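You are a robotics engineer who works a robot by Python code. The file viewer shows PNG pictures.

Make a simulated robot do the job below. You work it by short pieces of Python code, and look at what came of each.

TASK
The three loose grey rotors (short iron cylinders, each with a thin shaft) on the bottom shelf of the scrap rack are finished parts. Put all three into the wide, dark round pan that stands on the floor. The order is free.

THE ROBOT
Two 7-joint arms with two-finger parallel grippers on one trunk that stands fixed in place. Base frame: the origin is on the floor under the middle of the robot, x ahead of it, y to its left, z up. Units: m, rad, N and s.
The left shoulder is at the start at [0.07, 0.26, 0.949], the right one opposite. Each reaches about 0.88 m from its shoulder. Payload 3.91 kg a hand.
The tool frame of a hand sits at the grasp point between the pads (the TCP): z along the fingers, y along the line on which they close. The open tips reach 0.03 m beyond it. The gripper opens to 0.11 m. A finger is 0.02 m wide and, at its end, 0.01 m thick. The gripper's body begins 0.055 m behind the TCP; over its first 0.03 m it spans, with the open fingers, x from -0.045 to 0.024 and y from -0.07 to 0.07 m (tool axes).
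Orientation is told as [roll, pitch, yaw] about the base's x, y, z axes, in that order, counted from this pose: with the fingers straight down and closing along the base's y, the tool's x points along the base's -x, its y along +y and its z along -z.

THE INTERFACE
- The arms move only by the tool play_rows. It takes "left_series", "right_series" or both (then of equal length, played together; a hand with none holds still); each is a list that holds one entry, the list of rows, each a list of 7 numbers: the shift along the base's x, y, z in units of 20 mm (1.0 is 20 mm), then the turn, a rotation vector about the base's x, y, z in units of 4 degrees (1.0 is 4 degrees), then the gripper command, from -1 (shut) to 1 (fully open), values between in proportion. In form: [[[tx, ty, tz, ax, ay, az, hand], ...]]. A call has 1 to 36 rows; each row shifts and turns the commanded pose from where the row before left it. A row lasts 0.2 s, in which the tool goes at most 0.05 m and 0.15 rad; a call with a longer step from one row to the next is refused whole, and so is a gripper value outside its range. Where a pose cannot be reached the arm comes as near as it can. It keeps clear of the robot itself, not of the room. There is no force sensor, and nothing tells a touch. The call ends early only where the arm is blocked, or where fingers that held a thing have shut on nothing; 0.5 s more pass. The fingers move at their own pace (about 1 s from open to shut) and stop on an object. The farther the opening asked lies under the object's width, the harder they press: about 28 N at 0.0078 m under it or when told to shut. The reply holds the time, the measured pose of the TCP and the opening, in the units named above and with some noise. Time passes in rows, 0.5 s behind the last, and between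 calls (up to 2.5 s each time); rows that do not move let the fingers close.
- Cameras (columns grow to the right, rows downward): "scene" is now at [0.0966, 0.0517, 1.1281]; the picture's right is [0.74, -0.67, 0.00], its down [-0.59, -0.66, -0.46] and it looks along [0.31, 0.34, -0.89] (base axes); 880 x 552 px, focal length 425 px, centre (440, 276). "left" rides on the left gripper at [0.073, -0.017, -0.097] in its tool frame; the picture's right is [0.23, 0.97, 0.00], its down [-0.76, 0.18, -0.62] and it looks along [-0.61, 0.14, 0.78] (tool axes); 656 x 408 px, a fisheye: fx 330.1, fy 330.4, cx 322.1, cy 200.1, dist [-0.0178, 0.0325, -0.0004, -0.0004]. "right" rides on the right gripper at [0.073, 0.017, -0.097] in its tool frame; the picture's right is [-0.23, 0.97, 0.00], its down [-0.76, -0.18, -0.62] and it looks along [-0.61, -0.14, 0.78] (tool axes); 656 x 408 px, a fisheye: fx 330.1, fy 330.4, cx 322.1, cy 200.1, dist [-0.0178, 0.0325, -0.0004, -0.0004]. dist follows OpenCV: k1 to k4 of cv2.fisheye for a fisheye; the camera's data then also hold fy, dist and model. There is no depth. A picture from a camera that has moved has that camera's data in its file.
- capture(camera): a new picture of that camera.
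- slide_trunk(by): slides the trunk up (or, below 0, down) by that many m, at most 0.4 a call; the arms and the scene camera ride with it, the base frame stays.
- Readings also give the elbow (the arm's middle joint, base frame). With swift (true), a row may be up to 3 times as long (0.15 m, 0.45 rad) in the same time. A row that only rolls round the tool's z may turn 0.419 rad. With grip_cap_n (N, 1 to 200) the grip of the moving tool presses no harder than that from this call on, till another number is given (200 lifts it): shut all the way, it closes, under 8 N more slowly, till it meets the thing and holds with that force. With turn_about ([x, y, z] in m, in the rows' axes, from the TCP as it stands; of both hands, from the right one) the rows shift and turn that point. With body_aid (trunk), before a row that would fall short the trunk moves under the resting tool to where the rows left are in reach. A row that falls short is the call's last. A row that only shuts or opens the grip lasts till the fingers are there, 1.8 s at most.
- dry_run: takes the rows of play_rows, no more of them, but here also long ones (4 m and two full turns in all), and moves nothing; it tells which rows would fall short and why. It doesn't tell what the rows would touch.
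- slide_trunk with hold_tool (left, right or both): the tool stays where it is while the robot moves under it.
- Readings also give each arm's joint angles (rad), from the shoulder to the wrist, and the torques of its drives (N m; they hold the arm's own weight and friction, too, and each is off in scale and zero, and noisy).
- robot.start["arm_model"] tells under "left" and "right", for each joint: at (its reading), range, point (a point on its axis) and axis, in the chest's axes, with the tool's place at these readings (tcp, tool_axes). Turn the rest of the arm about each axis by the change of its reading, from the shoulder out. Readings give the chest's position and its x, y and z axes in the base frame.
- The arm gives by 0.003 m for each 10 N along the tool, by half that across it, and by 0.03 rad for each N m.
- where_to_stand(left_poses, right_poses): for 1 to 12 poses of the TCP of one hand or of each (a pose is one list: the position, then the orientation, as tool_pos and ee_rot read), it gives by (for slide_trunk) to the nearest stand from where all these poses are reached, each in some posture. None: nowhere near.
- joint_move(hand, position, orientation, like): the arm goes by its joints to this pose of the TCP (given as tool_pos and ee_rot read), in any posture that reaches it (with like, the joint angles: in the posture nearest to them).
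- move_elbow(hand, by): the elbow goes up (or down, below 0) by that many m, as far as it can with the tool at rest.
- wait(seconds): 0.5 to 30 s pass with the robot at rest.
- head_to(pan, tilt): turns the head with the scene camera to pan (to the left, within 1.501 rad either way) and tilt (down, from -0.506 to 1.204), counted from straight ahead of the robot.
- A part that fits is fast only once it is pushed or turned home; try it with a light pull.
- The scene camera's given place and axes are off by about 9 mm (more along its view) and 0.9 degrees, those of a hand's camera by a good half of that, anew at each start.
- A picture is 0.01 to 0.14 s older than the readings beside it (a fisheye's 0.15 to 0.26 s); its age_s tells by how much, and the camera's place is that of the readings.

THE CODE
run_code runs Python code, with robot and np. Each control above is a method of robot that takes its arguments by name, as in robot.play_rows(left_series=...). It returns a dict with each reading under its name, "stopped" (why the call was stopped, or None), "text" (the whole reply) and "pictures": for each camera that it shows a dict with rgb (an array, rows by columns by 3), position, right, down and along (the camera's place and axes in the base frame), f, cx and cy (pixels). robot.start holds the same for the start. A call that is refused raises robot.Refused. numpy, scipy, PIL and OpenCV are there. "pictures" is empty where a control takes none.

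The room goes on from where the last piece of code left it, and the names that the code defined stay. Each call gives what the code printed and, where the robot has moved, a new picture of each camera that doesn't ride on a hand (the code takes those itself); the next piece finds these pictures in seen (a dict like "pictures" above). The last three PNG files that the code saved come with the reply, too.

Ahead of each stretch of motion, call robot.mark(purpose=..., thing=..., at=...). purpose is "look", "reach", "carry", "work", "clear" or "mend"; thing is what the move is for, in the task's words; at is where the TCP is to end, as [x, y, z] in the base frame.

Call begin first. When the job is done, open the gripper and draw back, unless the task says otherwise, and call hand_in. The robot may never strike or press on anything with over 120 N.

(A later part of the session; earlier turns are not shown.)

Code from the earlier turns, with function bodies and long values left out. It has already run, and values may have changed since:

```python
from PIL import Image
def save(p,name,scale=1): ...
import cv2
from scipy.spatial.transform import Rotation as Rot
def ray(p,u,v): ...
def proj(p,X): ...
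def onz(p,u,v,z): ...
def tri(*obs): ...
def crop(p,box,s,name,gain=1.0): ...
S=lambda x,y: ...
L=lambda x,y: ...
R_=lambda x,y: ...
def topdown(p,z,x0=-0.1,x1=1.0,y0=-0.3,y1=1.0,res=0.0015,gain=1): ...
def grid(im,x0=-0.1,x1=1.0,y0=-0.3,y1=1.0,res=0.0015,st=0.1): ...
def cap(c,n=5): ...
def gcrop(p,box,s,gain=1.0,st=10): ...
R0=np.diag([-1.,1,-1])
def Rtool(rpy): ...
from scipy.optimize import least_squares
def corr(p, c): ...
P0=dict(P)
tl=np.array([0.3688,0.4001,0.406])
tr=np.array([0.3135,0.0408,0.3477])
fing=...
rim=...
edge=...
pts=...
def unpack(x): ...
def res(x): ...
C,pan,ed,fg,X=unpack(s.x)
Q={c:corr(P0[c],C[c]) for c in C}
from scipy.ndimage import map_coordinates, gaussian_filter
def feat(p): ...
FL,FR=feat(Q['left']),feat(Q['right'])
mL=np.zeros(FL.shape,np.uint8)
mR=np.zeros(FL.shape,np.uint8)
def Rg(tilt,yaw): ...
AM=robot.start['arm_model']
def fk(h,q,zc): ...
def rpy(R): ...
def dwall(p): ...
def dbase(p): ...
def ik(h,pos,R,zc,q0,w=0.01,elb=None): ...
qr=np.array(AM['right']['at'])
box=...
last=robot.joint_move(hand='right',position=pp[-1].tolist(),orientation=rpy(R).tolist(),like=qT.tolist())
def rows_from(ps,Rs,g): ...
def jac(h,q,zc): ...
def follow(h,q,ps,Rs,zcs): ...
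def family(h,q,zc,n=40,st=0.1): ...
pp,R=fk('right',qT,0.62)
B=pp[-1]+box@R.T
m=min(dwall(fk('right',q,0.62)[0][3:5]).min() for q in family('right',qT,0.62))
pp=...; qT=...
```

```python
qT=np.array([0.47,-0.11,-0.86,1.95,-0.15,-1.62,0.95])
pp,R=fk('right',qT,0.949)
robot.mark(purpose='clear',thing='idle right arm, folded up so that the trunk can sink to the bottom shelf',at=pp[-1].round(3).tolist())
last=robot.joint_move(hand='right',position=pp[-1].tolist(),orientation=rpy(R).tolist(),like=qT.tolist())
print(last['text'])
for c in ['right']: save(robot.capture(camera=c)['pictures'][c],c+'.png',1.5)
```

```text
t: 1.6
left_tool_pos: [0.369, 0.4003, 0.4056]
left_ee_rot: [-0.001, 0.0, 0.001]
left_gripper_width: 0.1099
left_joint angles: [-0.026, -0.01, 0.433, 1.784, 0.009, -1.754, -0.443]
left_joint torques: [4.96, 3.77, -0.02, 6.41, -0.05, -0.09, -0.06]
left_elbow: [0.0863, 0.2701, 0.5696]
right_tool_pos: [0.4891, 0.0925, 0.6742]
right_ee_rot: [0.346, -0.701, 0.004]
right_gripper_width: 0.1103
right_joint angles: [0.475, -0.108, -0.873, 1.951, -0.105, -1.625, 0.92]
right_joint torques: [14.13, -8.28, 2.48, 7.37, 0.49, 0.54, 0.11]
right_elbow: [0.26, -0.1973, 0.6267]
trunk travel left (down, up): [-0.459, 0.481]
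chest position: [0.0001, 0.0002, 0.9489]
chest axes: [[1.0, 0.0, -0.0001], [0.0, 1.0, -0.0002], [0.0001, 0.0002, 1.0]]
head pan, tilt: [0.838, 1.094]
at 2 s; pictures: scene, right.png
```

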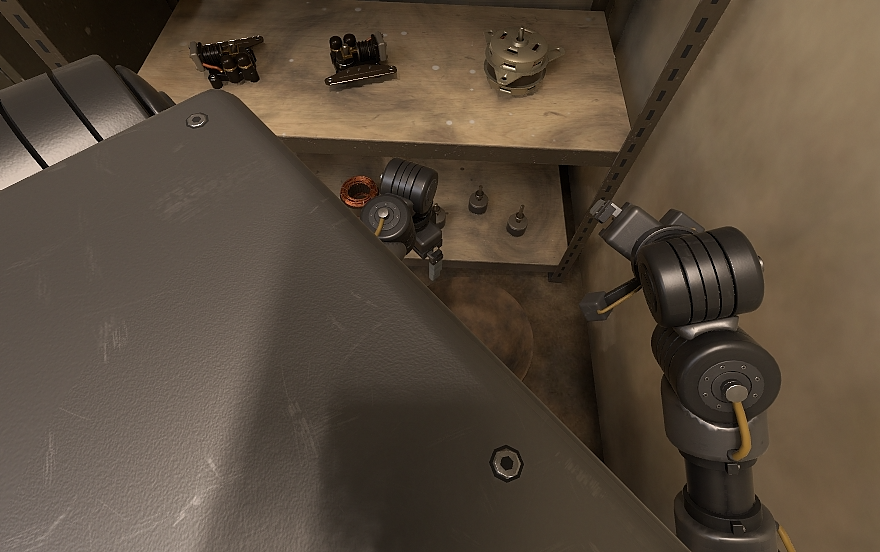

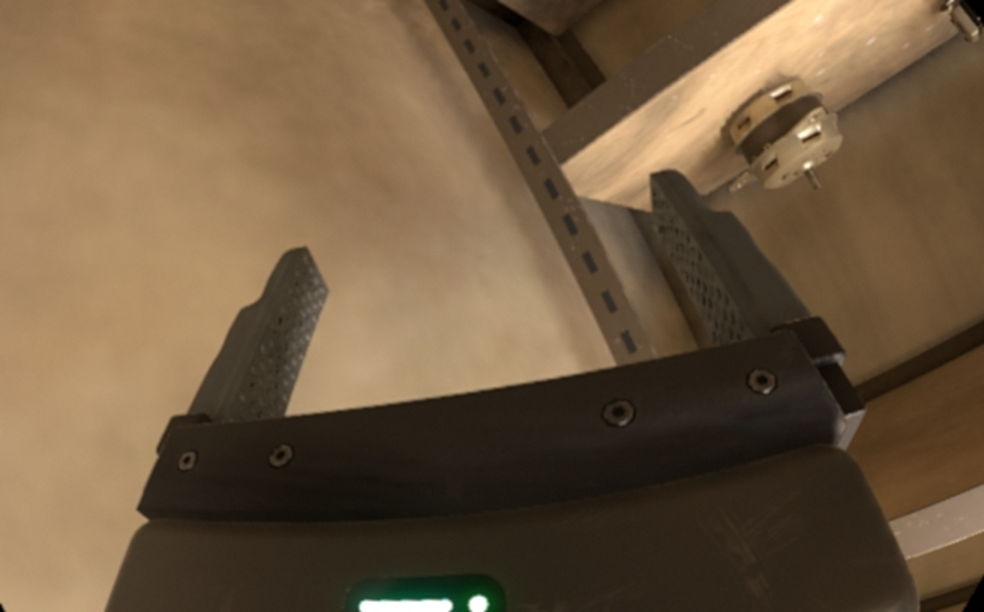

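```python
from scipy.spatial.transform import Slerp
def cur(): return np.array(last['left_tool_pos']),Rtool(last['left_ee_rot'])
def RG(t,y): return Rg(t,y).as_matrix()@R0
def gw(w): return w/0.055-1
def path(W,Ra,Rb,vmax=0.04,acc=0.014,dec=0.009,blend=0.04,rspan=(0,1),wmax=0.12):
    W=[np.array(w,float) for w in W];D=[W[0]]
    for i in range(1,len(W)-1):
        a,b,c=W[i-1],W[i],W[i+1];la,lc=np.linalg.norm(a-b),np.linalg.norm(c-b)
        bl=blend[i-1] if hasattr(blend,'__len__') else blend
        p=b+(a-b)/la*min(bl,la*(0.7 if i==1 else .5));q=b+(c-b)/lc*min(bl,lc*(0.7 if i==len(W)-2 else .5))
        D+=[(1-t)**2*p+2*t*(1-t)*b+t*t*q for t in np.linspace(0,1,20)]
    D=np.array(D+[W[-1]]);s=np.r_[0,np.cumsum(np.linalg.norm(np.diff(D,axis=0),axis=1))];Lt=s[-1]
    ang=Rot.from_matrix(Rb@Ra.T).magnitude()
    if ang>1e-3: vmax=min(vmax,wmax*Lt*(rspan[1]-rspan[0])/ang)
    ss=np.linspace(0,Lt,2001);sm=(ss[1:]+ss[:-1])/2
    v=np.minimum(vmax,np.minimum(np.sqrt(2*acc*sm),np.sqrt(2*dec*(Lt-sm))))
    T=np.r_[0,np.cumsum(np.diff(ss)/v)];n=int(np.ceil(T[-1]))
    sk=np.interp(np.linspace(0,T[-1],n+1),T,ss)
    ps=np.stack([np.interp(sk,s,D[:,k]) for k in range(3)],1)
    f=np.clip((sk/Lt-rspan[0])/(rspan[1]-rspan[0]),0,1)
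    Rs=Slerp([0,1],Rot.from_matrix([Ra,Rb]))(f).as_matrix()
    return ps,Rs,sk/Lt
def show(r):
    print(r['stopped'],*[f"{k}: {r[k]}" for k in ['t','left_tool_pos','left_ee_rot','left_gripper_width','left_joint angles','left_joint torques','left_elbow','right_tool_pos','right_elbow','right_joint torques','chest position']],sep='\n')
p0,Ra=cur()
RA=RG(32,31);preA=np.array([0.475,0.508,0.27])
ps,Rs,f=path([p0,preA],Ra,RA)
rows=rows_from(ps,Rs,1);print(len(rows),robot.dry_run(left_series=[rows])['text'])
qq=follow('left',last['left_joint angles'],ps,Rs,0.949)
for q in qq:
    pp,R=fk('left',q,0.949);B=pp[-1]+box@R.T
    print(q.round(2),pp[5],((0.98-pp[5,0]-pp[5,1])/2**.5).round(3))
zs=np.linspace(0.949,0.61,8)
for q,z in zip(follow('left',qq[-1],[preA]*8,[RA]*8,zs),zs):
    pp,R=fk('left',q,z);print(round(z,2),q.round(2),pp[3],round(dbase(pp[3]),3))
```

```text
10 every row is in reach
[-0.03 -0.01  0.44  1.78  0.01 -1.75 -0.44] [0.3689 0.4004 0.5956] 0.149
[-0.02 -0.01  0.44  1.77  0.02 -1.72 -0.44] [0.369  0.4029 0.5913] 0.147
[-0.01 -0.02  0.47  1.72  0.03 -1.63 -0.43] [0.3694 0.4097 0.5786] 0.142
[ 0.01 -0.03  0.51  1.64  0.05 -1.49 -0.42] [0.3703 0.4192 0.5581] 0.135
[ 0.04 -0.04  0.57  1.54  0.06 -1.33 -0.42] [0.3719 0.428  0.5358] 0.127
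[ 0.08 -0.05  0.63  1.44  0.06 -1.17 -0.4 ] [0.3742 0.436  0.5123] 0.12
[ 0.13 -0.05  0.69  1.31  0.05 -1.   -0.38] [0.3776 0.4431 0.4876] 0.113
[ 0.17 -0.03  0.74  1.18  0.03 -0.84 -0.34] [0.3816 0.449  0.4639] 0.106
[ 0.21 -0.01  0.77  1.07  0.02 -0.71 -0.32] [0.3853 0.453  0.4461] 0.1
[ 0.23  0.    0.78  0.99  0.02 -0.63 -0.3 ] [0.3877 0.4553 0.435 ] 0.097
[ 0.24  0.01  0.79  0.96  0.02 -0.6  -0.3 ] [0.3887 0.4561 0.4311] 0.096
0.95 [ 0.24  0.01  0.79  0.96  0.02 -0.6  -0.3 ] [0.1805 0.2852 0.5868] 0.346
0.9 [ 0.2  -0.05  0.77  1.22  0.04 -0.79 -0.31] [0.1662 0.2643 0.5335] 0.288
0.85 [ 0.18 -0.07  0.75  1.42  0.08 -0.95 -0.32] [0.159  0.2531 0.4833] 0.236
0.8 [ 0.17 -0.08  0.7   1.59  0.14 -1.11 -0.34] [0.1557 0.2508 0.4341] 0.187
0.76 [ 0.15 -0.05  0.62  1.73  0.23 -1.26 -0.35] [0.1529 0.2608 0.3849] 0.144
0.71 [ 0.14  0.03  0.51  1.85  0.33 -1.42 -0.32] [0.1488 0.2876 0.3366] 0.117
0.66 [ 0.13  0.14  0.41  1.96  0.4  -1.58 -0.26] [0.1475 0.3267 0.293 ] 0.113
0.61 [ 0.16  0.25  0.34  2.04  0.41 -1.74 -0.18] [0.1558 0.3636 0.2551] 0.128
at 2 s; pictures: scene
```

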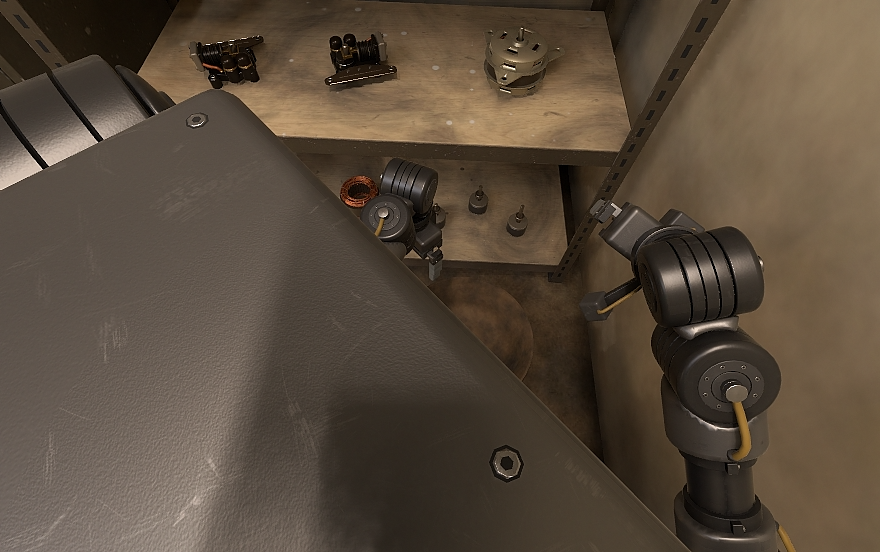

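```python
robot.mark(purpose='reach',thing='first rotor (left one) on the bottom shelf',at=preA.tolist())
last=robot.play_rows(left_series=[rows]);show(last)
L1=cap('left',3);L1['tcp']=cur();save(L1,'left.png',2)
```

```text
None
t: 3.9
left_tool_pos: [0.4742, 0.5069, 0.2686]
left_ee_rot: [0.005, -0.558, 0.539]
left_gripper_width: 0.1099
left_joint angles: [0.229, 0.012, 0.763, 0.972, 0.023, -0.602, -0.271]
left_joint torques: [7.1, 4.97, -0.7, 6.33, -0.31, 0.19, -0.01]
left_elbow: [0.1792, 0.284, 0.5861]
right_tool_pos: [0.4884, 0.0926, 0.6721]
right_elbow: [0.26, -0.1973, 0.6267]
right_joint torques: [14.9, -7.87, 2.52, 7.03, 0.4, 0.57, 0.04]
chest position: [0.0002, 0.0001, 0.9489]
at 4 s; pictures: scene, left.png
```

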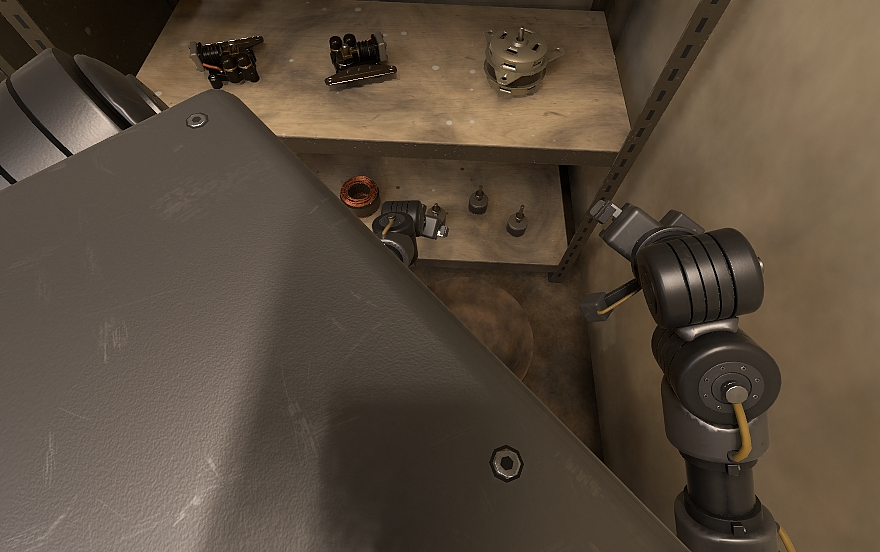

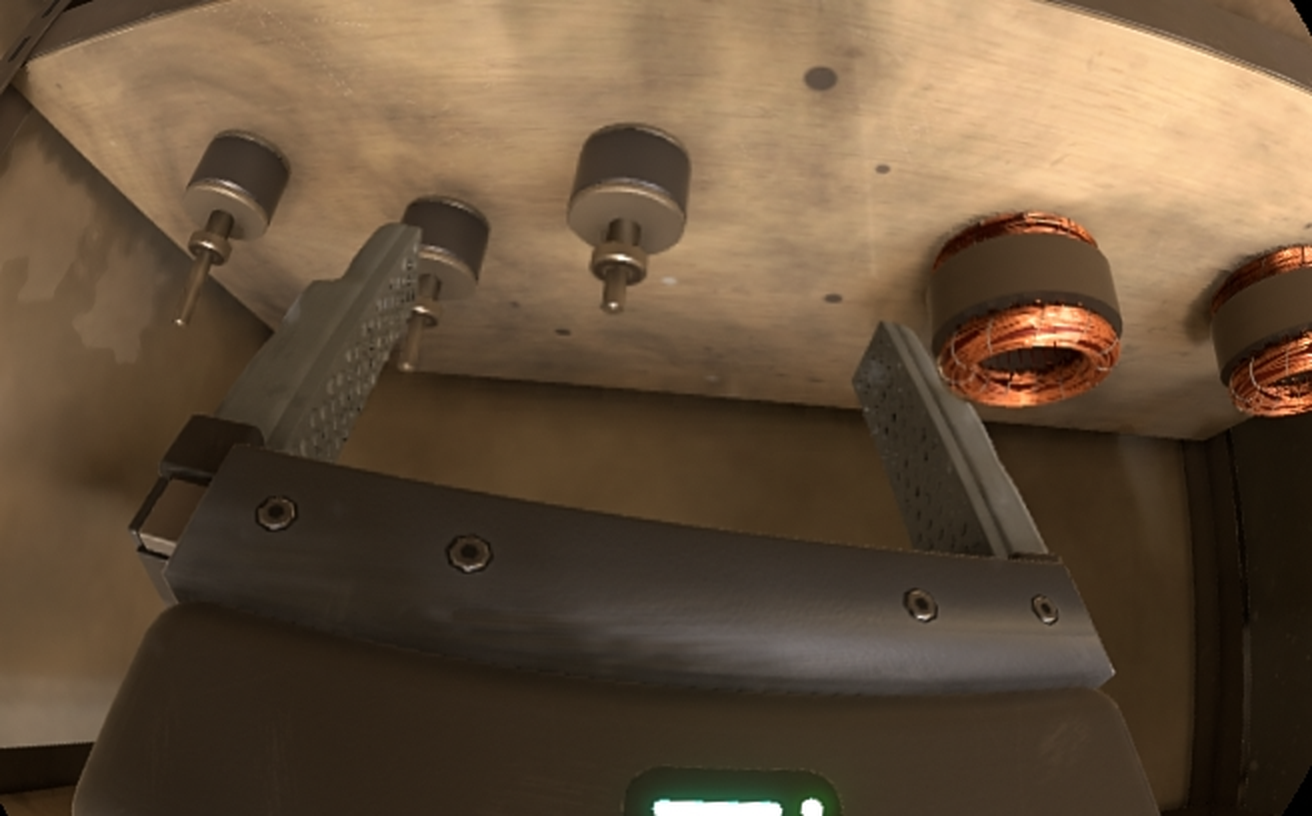

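```python
Image.fromarray(gcrop(L1,(70,50,260,200),7,1.5)).save('a.png')
Image.fromarray(gcrop(L1,(245,20,455,180),7,1.3)).save('b.png')
def blob(p,u,v,r=5,sign=-1):
    g=p['rgb'].astype(float).mean(2)
    for it in range(3):
        x0,y0=int(round(u-.5))-r,int(round(v-.5))-r
        w=g[y0:y0+2*r+1,x0:x0+2*r+1]*sign
        bg=np.median(np.r_[w[0],w[-1],w[:,0],w[:,-1]]);w=np.clip(w-bg-0.35*(w.max()-bg),0,None)
        yy,xx=np.mgrid[0:2*r+1,0:2*r+1]
        u=x0+(w*xx).sum()/w.sum()+.5;v=y0+(w*yy).sum()/w.sum()+.5
    return round(float(u),2),round(float(v),2)
print(blob(P0['left'],429,150.5,8),blob(P0['left'],463,165),blob(P0['left'],428.4,240,5,1))
print(blob(L1,410.5,39,12),blob(L1,441.5,84.5,7),blob(L1,335,140.5,6,1),blob(L1,281.5,166,6),blob(L1,257.5,152,4))
```

```text
(429.28, 150.54) (462.7, 165.47) (428.49, 240.18)
(410.68, 39.42) (441.44, 84.68) (334.71, 140.31) (281.52, 166.31) (257.37, 152.47)
at 4 s; pictures: a.png, b.png
```

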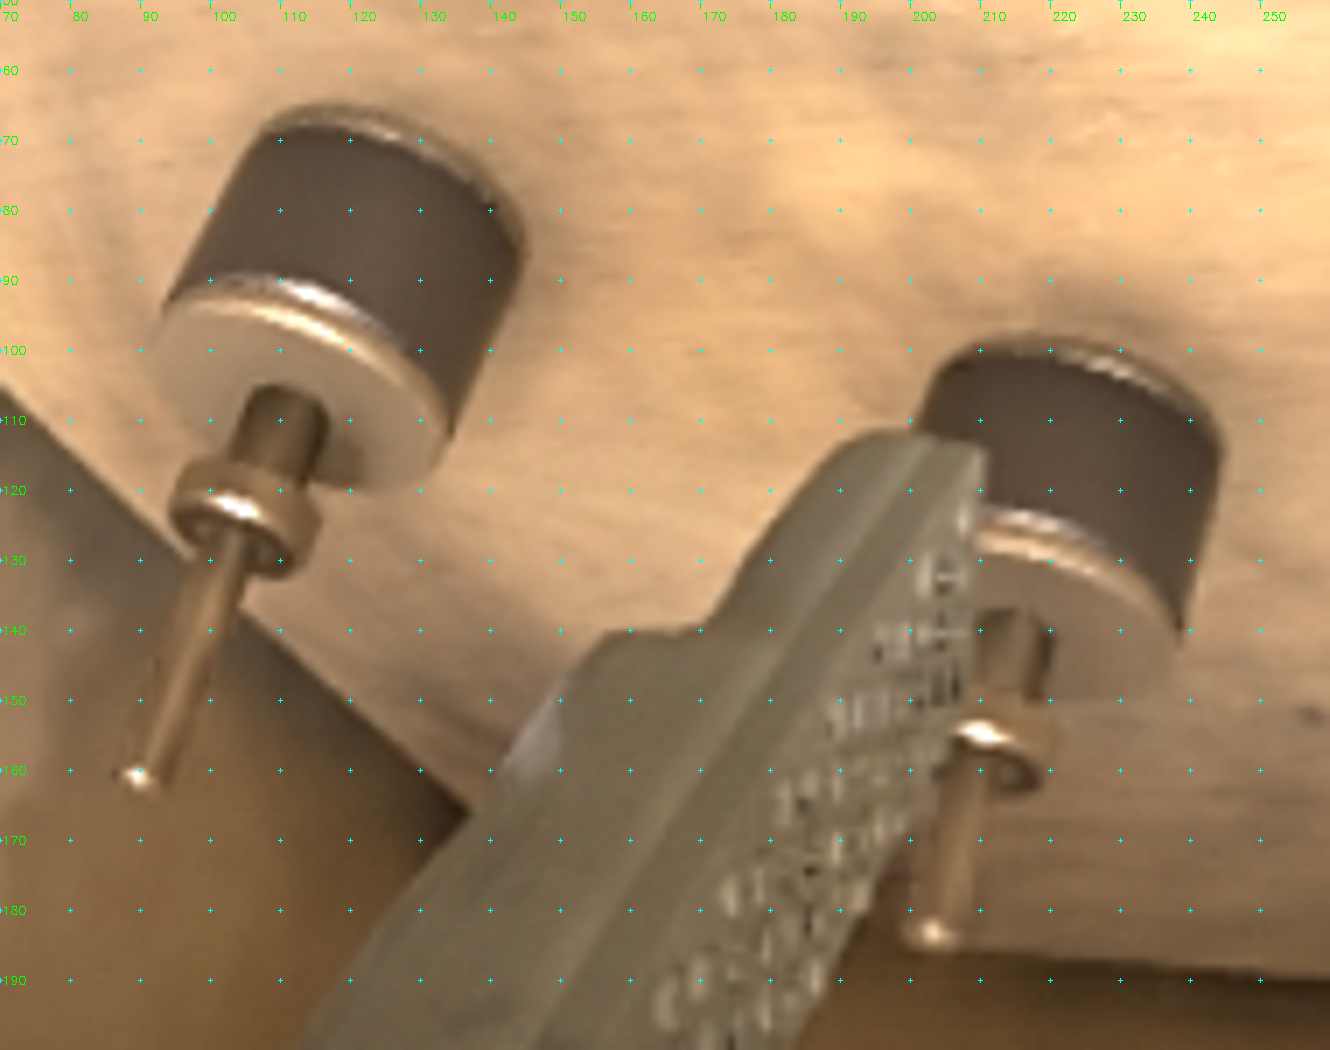

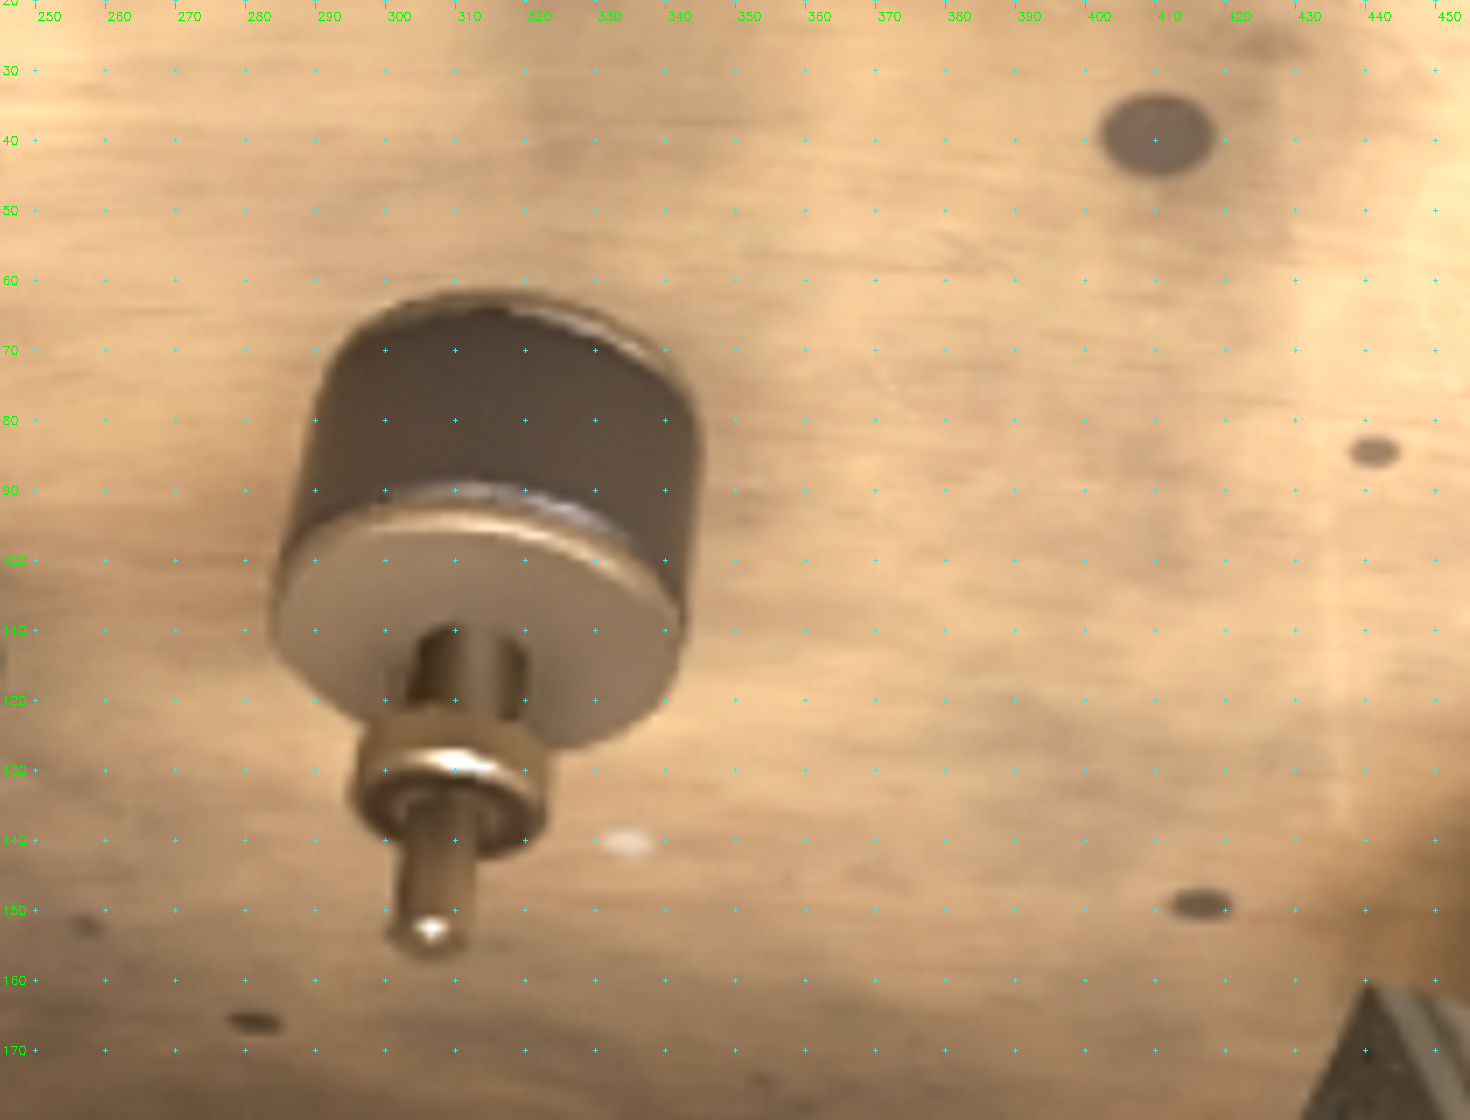

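```python
V={'scene':('scene',P0['scene']),'left':('left',P0['left']),'right':('right',P0['right']),'L1':('left',L1)}
pts['Atop']['L1']=(312.4,113.5);pts['Atip']['L1']=(306.3,153.7)
pts['Btop']['L1']=(215.5,139.5);pts['Btip']['L1']=(203.5,184.3)
pts['Ctip']['L1']=(90,162);pts['Ctop']={'scene':(517.8,220.5),'L1':(111.2,108.5)}
pts['s1']['L1']=(281.52,166.31)
pts['s3']={'left':(429.28,150.54),'L1':(410.68,39.42)}
pts['s4']={'left':(462.7,165.47),'L1':(441.44,84.68)}
pts['s5']={'left':(428.49,240.18),'L1':(334.71,140.31)}
pts['s6']={'scene':(471.4,179.8),'L1':(257.37,152.47)}
def BA(verbose=True):
    global C,pan,ed,fg,X,Q
    names=list(pts);vs=[v for v in V if V[v][0]!='scene']
    def un(x):
        C={c:x[6*i:6*i+6] for i,c in enumerate(['scene','left','right'])}
        X={n:x[27+3*i:30+3*i] for i,n in enumerate(names)};o=27+3*len(names)
        N={v:x[o+6*i:o+6*i+6] for i,v in enumerate(vs)}
        Q={v:corr(V[v][1],C[V[v][0]]+N.get(v,0)) for v in V}
        return C,x[18:22],x[22:25],x[25:27],X,N,Q
    def rs(x,lab=None):
        C,pan,ed,fg,X,N,Q=un(x);r=[]
        def add(n,v):
            v=np.atleast_1d(v);r.extend(v)
            if lab is not None and np.abs(v).max()>2: lab.append((n,v.round(1)))
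        add('cs',C['scene']/np.array([.006,.006,.01,.01,.01,.01]))
        for h in ['left','right']: add('c'+h,C[h]/np.array([.003,.003,.005,.006,.006,.006]))
        for v in N: add('n'+v,N[v]/np.array([.0003]*3+[.001]*3))
        add('fg',[(fg[0]-0.055)/0.0007,(fg[1]-0.03)/0.001])
        for h,t in [('left',tl),('right',tr)]:
            for (sx,sy),uv in fing[h]: add('f'+h,(proj(Q[h],t+R0@np.array([.01*sx,fg[0]*sy,fg[1]]))[0]-uv)/1.2)
        add('sf',(proj(Q['scene'],tl+R0@np.array([.01,-.055,.03]))[0]-(428.8,277.5)))
        add('sf',(proj(Q['scene'],tl+R0@np.array([.01,-.064,.03]))[0]-(432.3,280.8)))
        for c in rim:
            for uv in rim[c]:
                p=onz(Q[c],*uv,pan[2]); add('rim'+c,(np.hypot(*(p[:2]-pan[:2]))-pan[3])/(0.003 if c=='scene' else 0.0015))
        for c in edge:
            for uv in edge[c]:
                p=onz(Q[c],*uv,ed[2]); add('e'+c,(p[0]*np.cos(ed[0])+p[1]*np.sin(ed[0])-ed[1])/0.002)
        for n in pts:
            for c,uv in pts[n].items(): add(n+c,(proj(Q[c],X[n])[0]-uv)/(0.5 if n[0]=='s' else 0.8))
            if n[0]=='s': add(n+'z',(X[n][2]-ed[2])/0.0003)
        for k in 'ABC': add(k+'v',(X[k+'top'][:2]-X[k+'tip'][:2])/0.0005)
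        return np.array(r)
    x0=np.r_[C['scene'],C['left'],C['right'],pan,ed,fg,np.ravel([X[n] if n in X else tri(*[(corr(V[v][1],C[V[v][0]]),*uv) for v,uv in pts[n].items()])[0] for n in names]),np.zeros(6*len(vs))]
    s=least_squares(rs,x0,loss='soft_l1',x_scale=0.01,max_nfev=25)
    C,pan,ed,fg,X,N,Q=un(s.x);lab=[];rs(s.x,lab)
    sd=np.sqrt(np.diag(np.linalg.inv(s.jac.T@s.jac)))
    print(C,'pan',pan,'edge',ed,fg,sep='\n');[print(n,X[n],sd[27+3*i:30+3*i]) for i,n in enumerate(names)];print(lab)
BA()
print('dia',[np.linalg.norm(onz(Q['L1'],*a,X[k+'top'][2]-.004)-onz(Q['L1'],*b,X[k+'top'][2]-.004)) for k,a,b in [('A',(283.5,105),(342.5,113)),('C',(91.5,97),(134.5,113))]])
```

```text
{'scene': array([ 0.0081, -0.0003,  0.0039,  0.0084,  0.0128, -0.    ]), 'left': array([-0.0037,  0.003 , -0.0088, -0.0007,  0.0037,  0.0053]), 'right': array([ 0.0003,  0.0012, -0.0098,  0.0122,  0.0023,  0.0015])}
pan
[0.4075 0.2685 0.0947 0.1742]
edge
[0.7911 0.6984 0.099 ]
[0.0565 0.0297]
Atop [0.5829 0.5726 0.1465] [0.0029 0.0024 0.003 ]
Atip [0.583  0.5726 0.1887] [0.0029 0.0024 0.0026]
Btop [0.7147 0.5345 0.1418] [0.0035 0.0022 0.0027]
Btip [0.7147 0.5345 0.1984] [0.0035 0.0022 0.0024]
Ctip [0.7422 0.4074 0.2106] [0.0033 0.0016 0.0023]
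s1 [0.7858 0.6746 0.099 ] [0.0043 0.0037 0.0031]
s2 [0.6339 0.5814 0.099 ] [0.0031 0.003  0.0031]
Ctop [0.7422 0.4073 0.1437] [0.0033 0.0017 0.0026]
s3 [0.4852 0.5901 0.099 ] [0.0016 0.0023 0.0031]
s4 [0.4949 0.6563 0.099 ] [0.0016 0.003  0.0031]
s5 [0.6613 0.6705 0.099 ] [0.0031 0.0034 0.0031]
s6 [0.7776 0.6237 0.099 ] [0.0043 0.0032 0.0031]
[('cright', array([ 0.1,  0.4, -2. ,  2. ,  0.4,  0.3])), ('fg', array([ 2.1, -0.3])), ('rimleft', array([-2.7]))]
dia [np.float64(0.054241800338273846), np.float64(0.05573286060343343)]
at 4 s; pictures: none, as the robot has not moved
```

```python
robot.mark(purpose='reach',thing='rotors on the bottom shelf (trunk sinks to reach them)',at=preA.tolist())
last=robot.slide_trunk(by=-0.335,hold_tool='left');print(last['text'])
```

```text
t: 8.7
left_tool_pos: [0.4742, 0.5059, 0.2697]
left_ee_rot: [0.004, -0.555, 0.536]
left_gripper_width: 0.1099
left_joint angles: [0.129, 0.148, 0.414, 1.972, 0.328, -1.6, -0.194]
left_joint torques: [7.09, 6.75, 0.41, 6.27, -0.18, 0.21, -0.01]
left_elbow: [0.1477, 0.3261, 0.2878]
right_tool_pos: [0.4875, 0.0931, 0.378]
right_ee_rot: [0.347, -0.703, 0.004]
right_gripper_width: 0.1103
right_joint angles: [0.473, -0.112, -0.864, 1.953, -0.129, -1.625, 0.935]
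right_joint torques: [15.49, -8.81, 2.51, 7.37, 0.46, 0.45, -0.03]
right_elbow: [0.2581, -0.1948, 0.3319]
right hand out of reach, approached as far as the arm can: row 1 (row 1: the arm would meet the robot's body; short by 0.041 m and 0.0 rad)
trunk travel left (down, up): [-0.164, 0.776]
chest position: [0.0007, 0.0002, 0.6548]
chest axes: [[1.0, 0.0, -0.0003], [0.0, 1.0, -0.0002], [0.0003, 0.0002, 1.0]]
head pan, tilt: [0.838, 1.094]
at 9 s; pictures: scene
```

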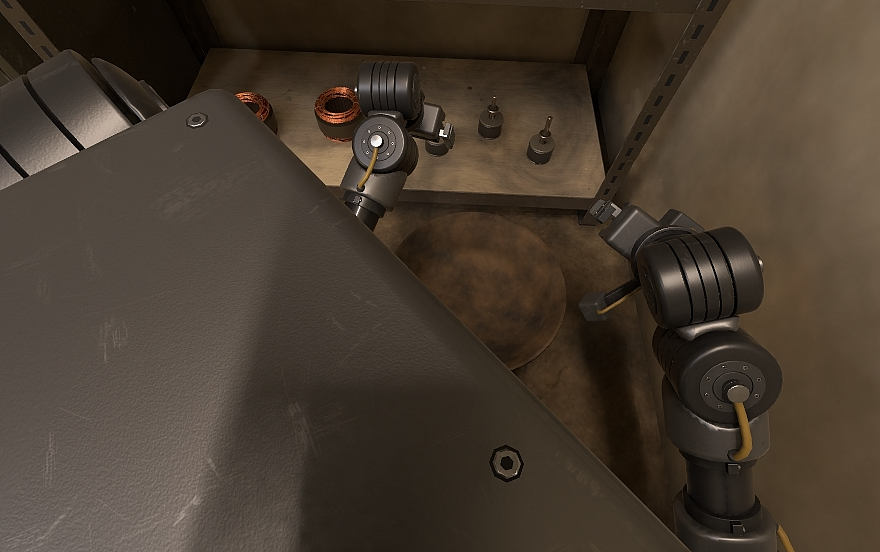

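```python
def gp(k,t,y,h,s=0.017):
    R=RG(t,y);return np.r_[ROT[k],ZS+h]-s*R[:,2],R
ROT={'A':np.array([0.5825,0.5723]),'B':np.array([0.714,0.534]),'C':np.array([0.7415,0.407])};ZS=0.0995
PC=np.array([0.407,0.2685])
def dry(seq,start=None):
    p,R=cur() if start is None else start
    return robot.dry_run(left_series=[rows_from([p]+[s[0] for s in seq],[R]+[s[1] for s in seq],1)])['text']
up=np.array([0,0,1.])
for t in [32,36,40]:
    for k,y in [('A',31),('B',23),('C',13)]:
        g=gp(k,t,y,0.033);q,e=ik('left',*g,0.655,np.array([.7,.2,.2,.6,0,-.8,0]))
        print(t,k,dry([g]),q.round(2),round(e,4))
for t in [32,36]:
  for uv,y in [((0.06,0),25),((0.0,0.055),23),((0,-0.055),8)]:
    a=np.radians(20);xy=PC+uv[0]*np.array([np.cos(a),np.sin(a)])+uv[1]*np.array([-np.sin(a),np.cos(a)])
    R=RG(t,y);p=np.r_[xy,0.037]-0.017*R[:,2]
    print(t,xy,dry([(p+0.13*up,R)]+[(p+up*d,R) for d in (0.09,0.06,0.03,0)]))
```

```text
32 A every row is in reach [ 0.35  0.22  0.5   1.22 -0.03 -1.07  0.04] 0.0
32 B every row is in reach [ 0.79  0.3   0.26  0.45 -0.01 -0.73  0.02] 0.0
32 C every row is in reach [ 0.74  0.14  0.16  0.63  0.02 -0.82 -0.  ] 0.0
36 A every row is in reach [ 0.31  0.21  0.49  1.25 -0.04 -0.99  0.06] 0.0
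36 B every row is in reach [ 0.72  0.28  0.28  0.56 -0.01 -0.7   0.03] 0.0
36 C every row is in reach [ 0.69  0.13  0.17  0.7   0.01 -0.77  0.  ] 0.0
40 A every row is in reach [ 0.28  0.2   0.48  1.27 -0.03 -0.91  0.07] 0.0
40 B every row is in reach [ 0.67  0.27  0.28  0.63 -0.01 -0.65  0.04] 0.0
40 C every row is in reach [ 0.64  0.13  0.17  0.75  0.01 -0.7   0.  ] 0.0
32 [0.4634 0.289 ] every row is in reach
32 [0.3882 0.3202] every row is in reach
32 [0.4258 0.2168] every row is in reach
36 [0.4634 0.289 ] every row is in reach
36 [0.3882 0.3202] left hand would fall short: row 2, 3, 4, 5 (row 2: the arm would meet the robot's body; short by 0.03 m and 0.0 rad; another posture of the arm reaches the last pose; with body_aid the robot looks for a place from which the rows are in reach)
36 [0.4258 0.2168] every row is in reach
at 9 s; pictures: scene
```

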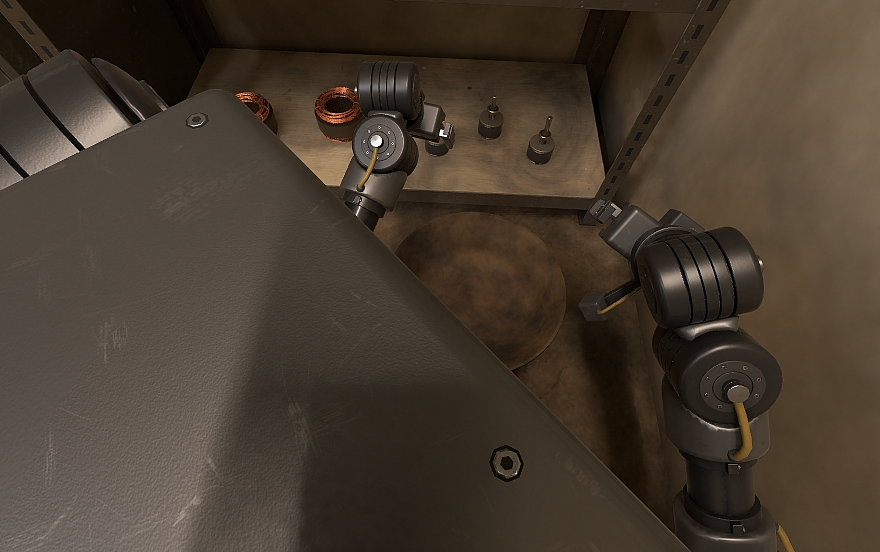

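```python
S2=cap('scene',2)
gA,RA=gp('A',32,31,0.031,0.015)
p0,Ra=cur()
ps,Rs,f=path([p0,gA],Ra,RA,dec=0.007)
g=[gw(0.11-0.025*min(1,x*1.3)) for x in f]
robot.mark(purpose='reach',thing='first rotor (left one) on the bottom shelf',at=gA.round(3).tolist())
last=robot.play_rows(left_series=[rows_from(ps,Rs,g)]);show(last);print(gA)
def rotor_overlay(p,xy,z0,h,tip,s=2,r=0.0275,im=None):
    if im is None: im=np.array(Image.fromarray(p['rgb']).resize((p['rgb'].shape[1]*s,p['rgb'].shape[0]*s),Image.BICUBIC))
    a=np.linspace(0,2*np.pi,60)
    for z in (z0,z0+h):
        for uv in proj(p,np.c_[xy[0]+r*np.cos(a),xy[1]+r*np.sin(a),np.full(60,z)]): cv2.circle(im,tuple(int(c*s) for c in uv),1,(0,255,0),-1)
    cv2.drawMarker(im,tuple(int(c*s) for c in proj(p,np.r_[xy,z0+tip])[0]),(255,0,0),cv2.MARKER_CROSS,8,1)
    return im
L2=cap('left',2);L2['tcp']=cur()
Image.fromarray(rotor_overlay(corr(L2,C['left']),ROT['A'],ZS,0.047,0.089)).save('left.png')
```

```text
None
t: 10.9
left_tool_pos: [0.5766, 0.5677, 0.1411]
left_ee_rot: [0.0, -0.557, 0.547]
left_gripper_width: 0.0841
left_joint angles: [0.421, 0.126, 0.632, 1.199, 0.168, -1.047, -0.293]
left_joint torques: [10.8, 6.89, -1.06, 7.04, -0.3, 0.27, -0.03]
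left_elbow: [0.2459, 0.3274, 0.3252]
right_tool_pos: [0.4876, 0.0932, 0.378]
right_elbow: [0.2581, -0.1948, 0.3319]
right_joint torques: [14.42, -7.96, 2.58, 7.45, 0.42, 0.59, 0.05]
chest position: [0.0006, 0.0002, 0.655]
[0.5757 0.5682 0.1432]
at 11 s; pictures: scene, left.png
```

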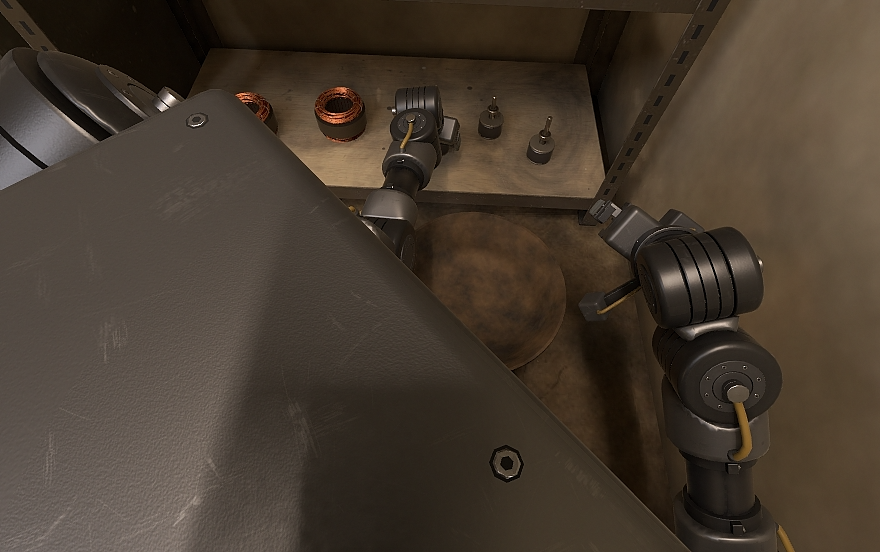

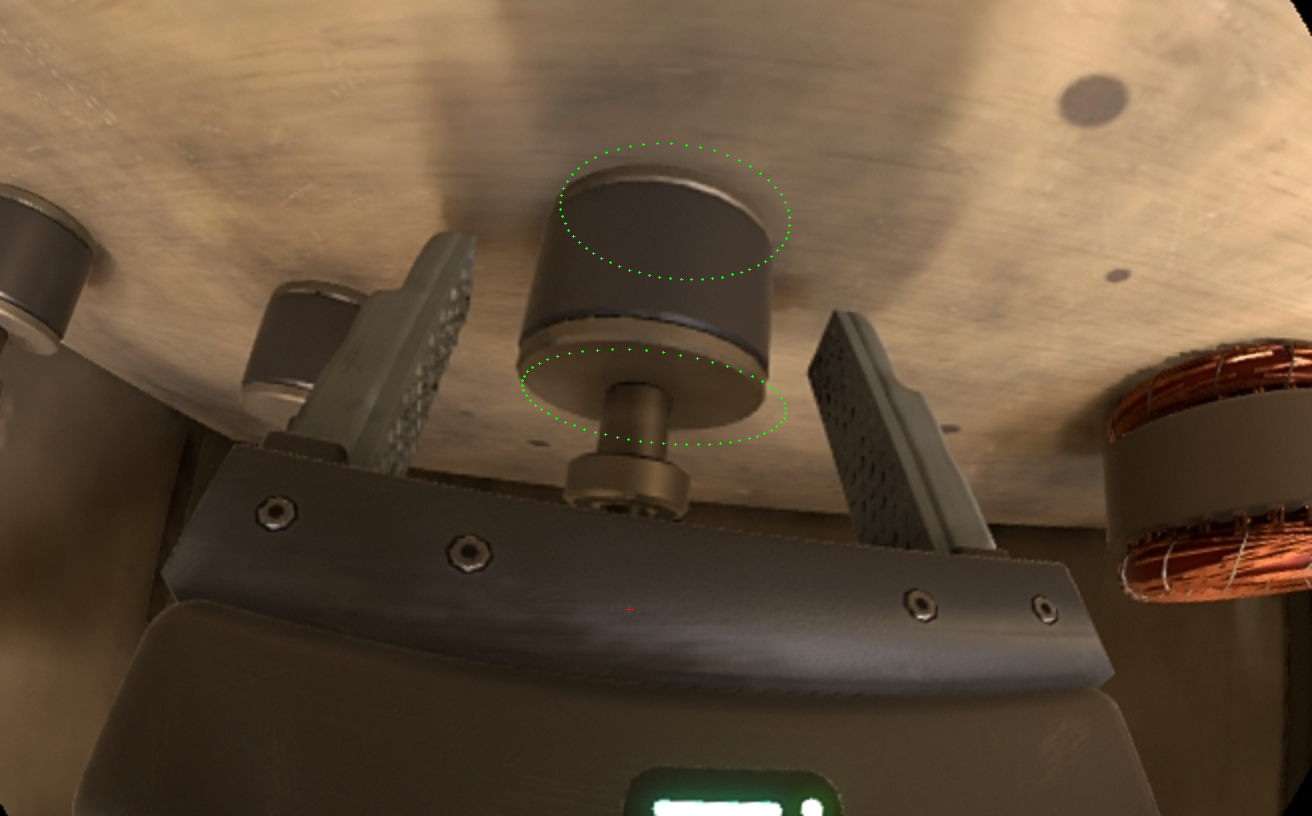

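```python
V['L2']=('left',L2)
pts['s3']['L2']=blob(L2,547,50.5,22);pts['s4']['L2']=blob(L2,559,138,9);pts['s1']['L2']=blob(L2,269,221.5,7);pts['s6']['L2']=blob(L2,233.5,207,5)
pts['Atop']['L2']=(319.5,196.5)
print([pts[k]['L2'] for k in ['s3','s4','s1','s6']])
BA()
Image.fromarray(gcrop(L2,(200,70,440,270),5,1.6)).save('a.png')
Image.fromarray(gcrop(L2,(0,80,200,220),6,1.6)).save('b.png')
Image.fromarray(gcrop(S2,(370,60,620,230),6,2.0)).save('c.png')
print(L2['position'],L2['tcp'][1].T@(L2['position']-L2['tcp'][0]),L1['tcp'][1].T@(L1['position']-L1['tcp'][0]))
```

```text
[(546.97, 50.94), (558.99, 137.95), (269.47, 221.77), (232.92, 206.83)]
{'scene': array([ 0.0046, -0.0007,  0.0044,  0.0081,  0.0175,  0.0017]), 'left': array([-0.0028,  0.0028, -0.009 , -0.0023, -0.0013,  0.0039]), 'right': array([ 0.0007,  0.001 , -0.01  ,  0.01  , -0.0007,  0.0032])}
pan
[0.4085 0.2672 0.0955 0.174 ]
edge
[0.7906 0.6982 0.0993]
[0.0565 0.0296]
Atop [0.5877 0.5737 0.1424] [0.0021 0.0016 0.0017]
Atip [0.5876 0.5739 0.1859] [0.0022 0.0017 0.002 ]
Btop [0.7164 0.5328 0.1417] [0.003  0.0018 0.0023]
Btip [0.7164 0.5329 0.1984] [0.003  0.0018 0.002 ]
Ctip [0.7431 0.4051 0.2112] [0.003  0.0015 0.002 ]
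s1 [0.7877 0.6718 0.0993] [0.0028 0.0022 0.0016]
s2 [0.6356 0.5793 0.0993] [0.0022 0.002  0.0016]
Ctop [0.7431 0.405  0.1441] [0.003  0.0015 0.0023]
s3 [0.486  0.5887 0.0993] [0.0013 0.0011 0.0016]
s4 [0.4959 0.6547 0.0994] [0.0013 0.0014 0.0016]
s5 [0.6624 0.6684 0.0993] [0.0019 0.0018 0.0016]
s6 [0.7794 0.6209 0.0993] [0.0028 0.002  0.0016]
[('nL1', array([-0.8, -0.9, -0.2,  2.4, -1.7,  0. ])), ('fg', array([ 2.1, -0.4])), ('rimleft', array([-2.7]))]
[0.4882 0.4942 0.1859] [ 0.0729 -0.0168 -0.0982] [ 0.0734 -0.0158 -0.0979]
at 11 s; pictures: a.png, b.png, c.png
```

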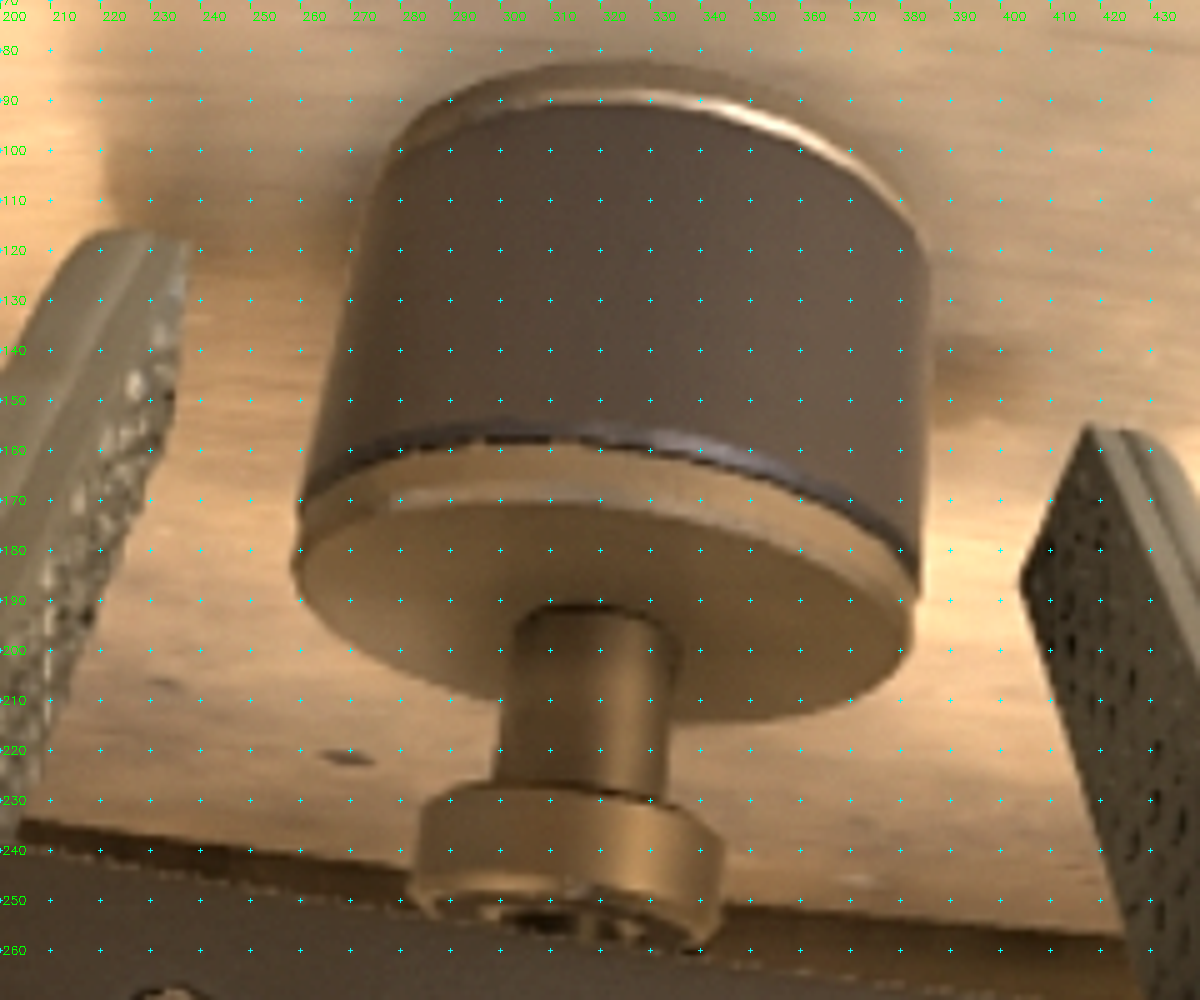

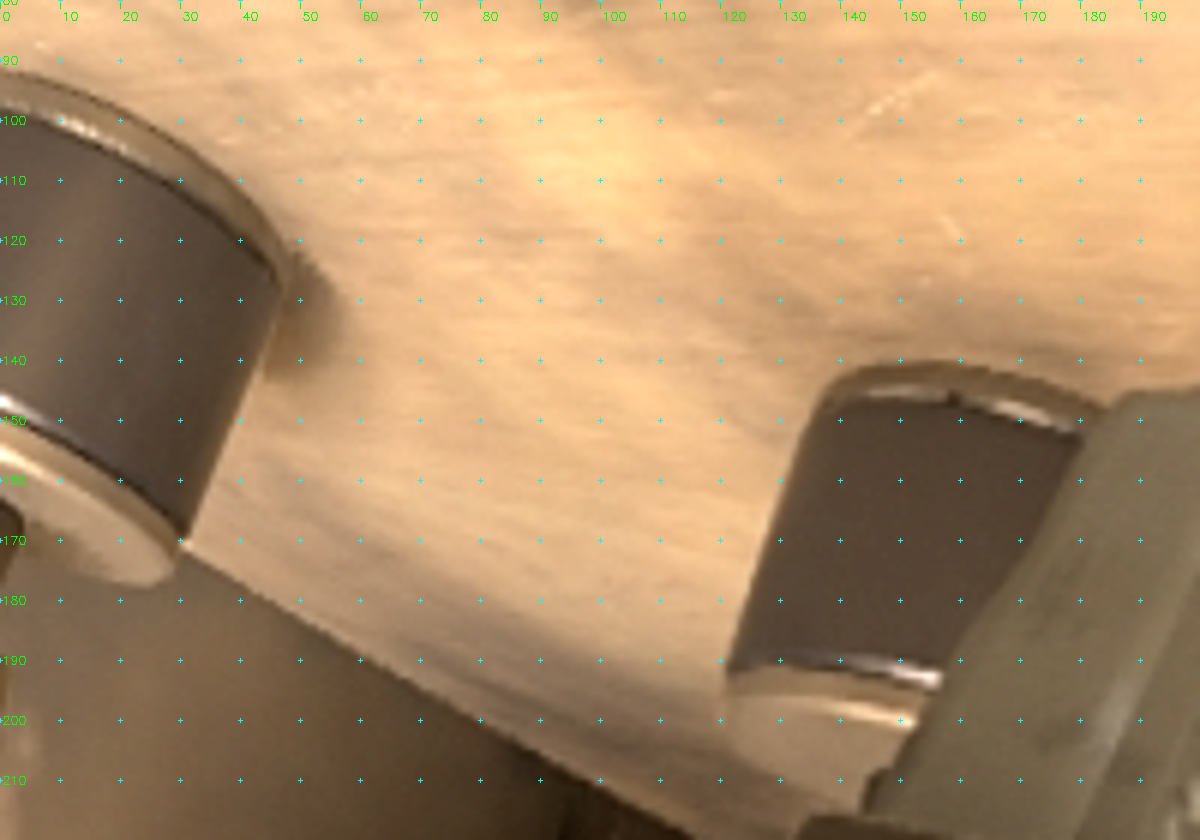

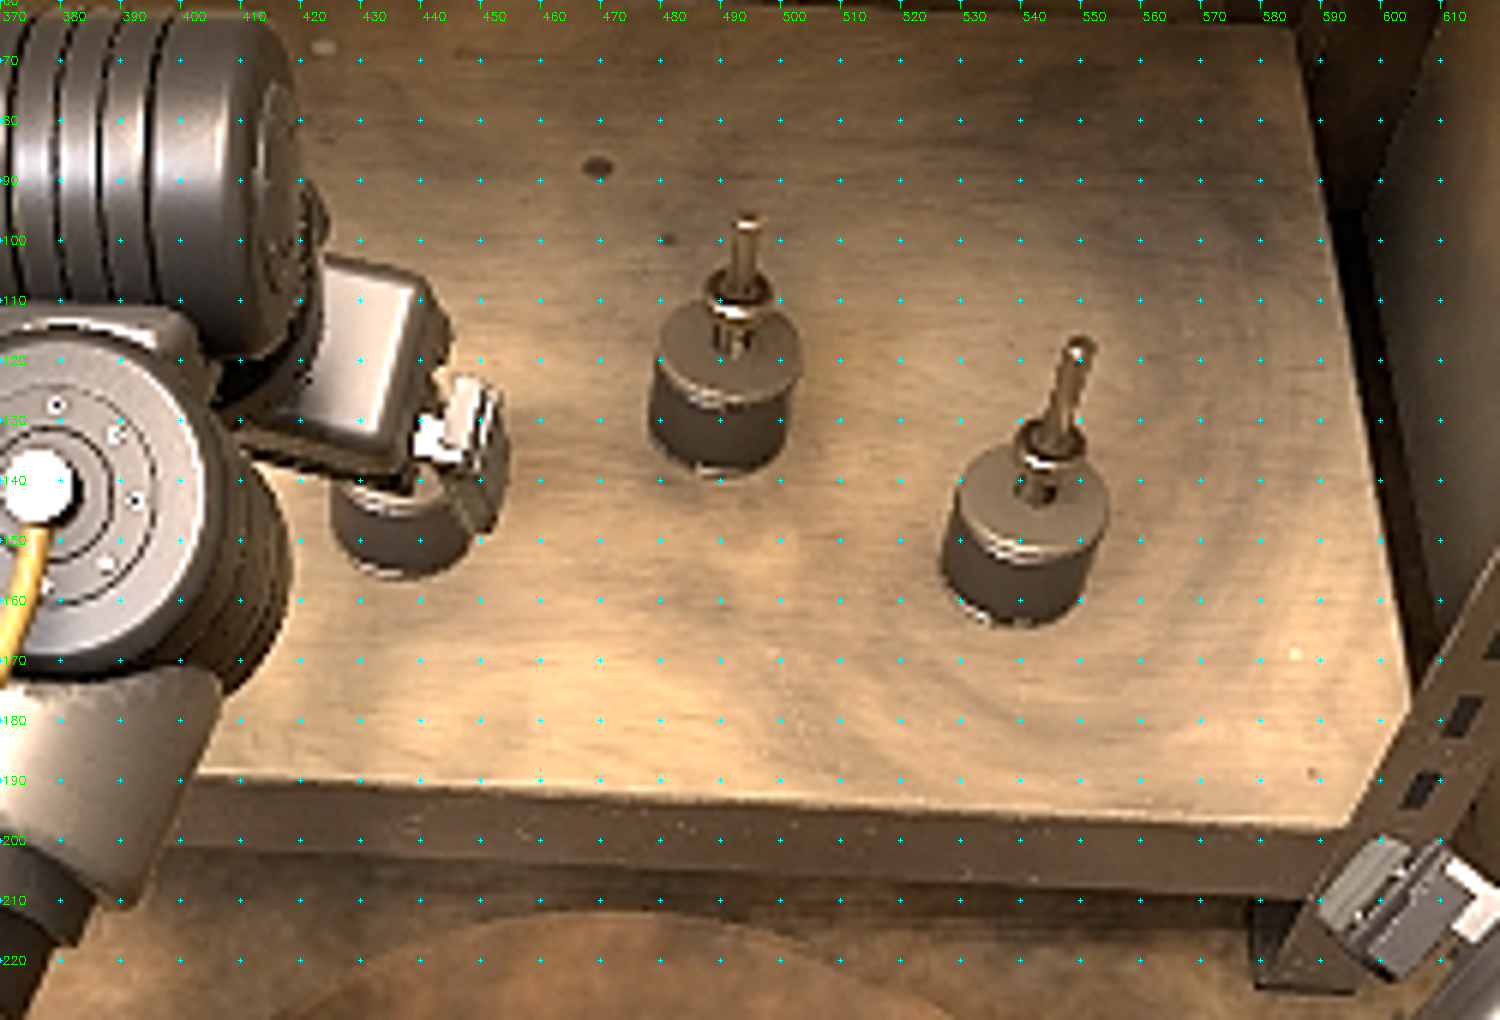

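```python
robot.mark(purpose='reach',thing='first rotor: close the fingers on it',at=list(last['left_tool_pos']))
last=robot.play_rows(left_series=[[[0,0,0,0,0,0,-1]]]);show(last)
GA=cur()
L3=cap('left',2);save(L3,'left.png',1.5)
def panprofile():
  for r0 in np.arange(0.03,0.17,0.01):
    rr,aa=np.meshgrid(r0+np.array([-.006,-.003,0,.003,.006]),np.radians(np.arange(0,360,1.5)))
    best=[]
    for z in np.arange(-0.02,0.1,0.001):
        W=np.stack([pan[0]+rr*np.cos(aa),pan[1]+rr*np.sin(aa),np.full(rr.shape,z)],-1).reshape(-1,3)
        a=proj(Q['left'],W)-.5;b=proj(Q['right'],W)-.5
        ok=(a[:,1]>2)&(b[:,1]>2)&(map_coordinates(mL,a.T[::-1],order=0)==0)&(map_coordinates(mR,b.T[::-1],order=0)==0)
        best.append((np.corrcoef(map_coordinates(FL,a[ok].T[::-1],order=1),map_coordinates(FR,b[ok].T[::-1],order=1))[0,1],z))
    print(round(r0,3),np.round(max(best),3))
panprofile()
```

```text
None
t: 12.1
left_tool_pos: [0.5768, 0.5675, 0.1416]
left_ee_rot: [0.002, -0.558, 0.544]
left_gripper_width: 0.0548
left_joint angles: [0.422, 0.126, 0.63, 1.199, 0.168, -1.049, -0.293]
left_joint torques: [10.95, 7.16, -1.17, 6.66, -0.1, 0.3, -0.04]
left_elbow: [0.2462, 0.3289, 0.3243]
right_tool_pos: [0.4876, 0.0931, 0.378]
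right_elbow: [0.2581, -0.1948, 0.3319]
right_joint torques: [14.76, -8.1, 2.3, 7.27, 0.4, 0.52, 0.05]
chest position: [0.0006, 0.0002, 0.655]
0.03 [0.988 0.004]
0.04 [0.973 0.004]
0.05 [0.969 0.004]
0.06 [0.951 0.003]
0.07 [0.907 0.004]
0.08 [0.887 0.005]
0.09 [0.82  0.003]
0.1 [0.856 0.005]
0.11 [0.861 0.012]
0.12 [0.896 0.018]
0.13 [0.9   0.029]
0.14 [0.856 0.044]
0.15 [0.805 0.062]
0.16 [0.759 0.087]
0.17 [0.709 0.092]
at 12 s; pictures: scene, left.png
```

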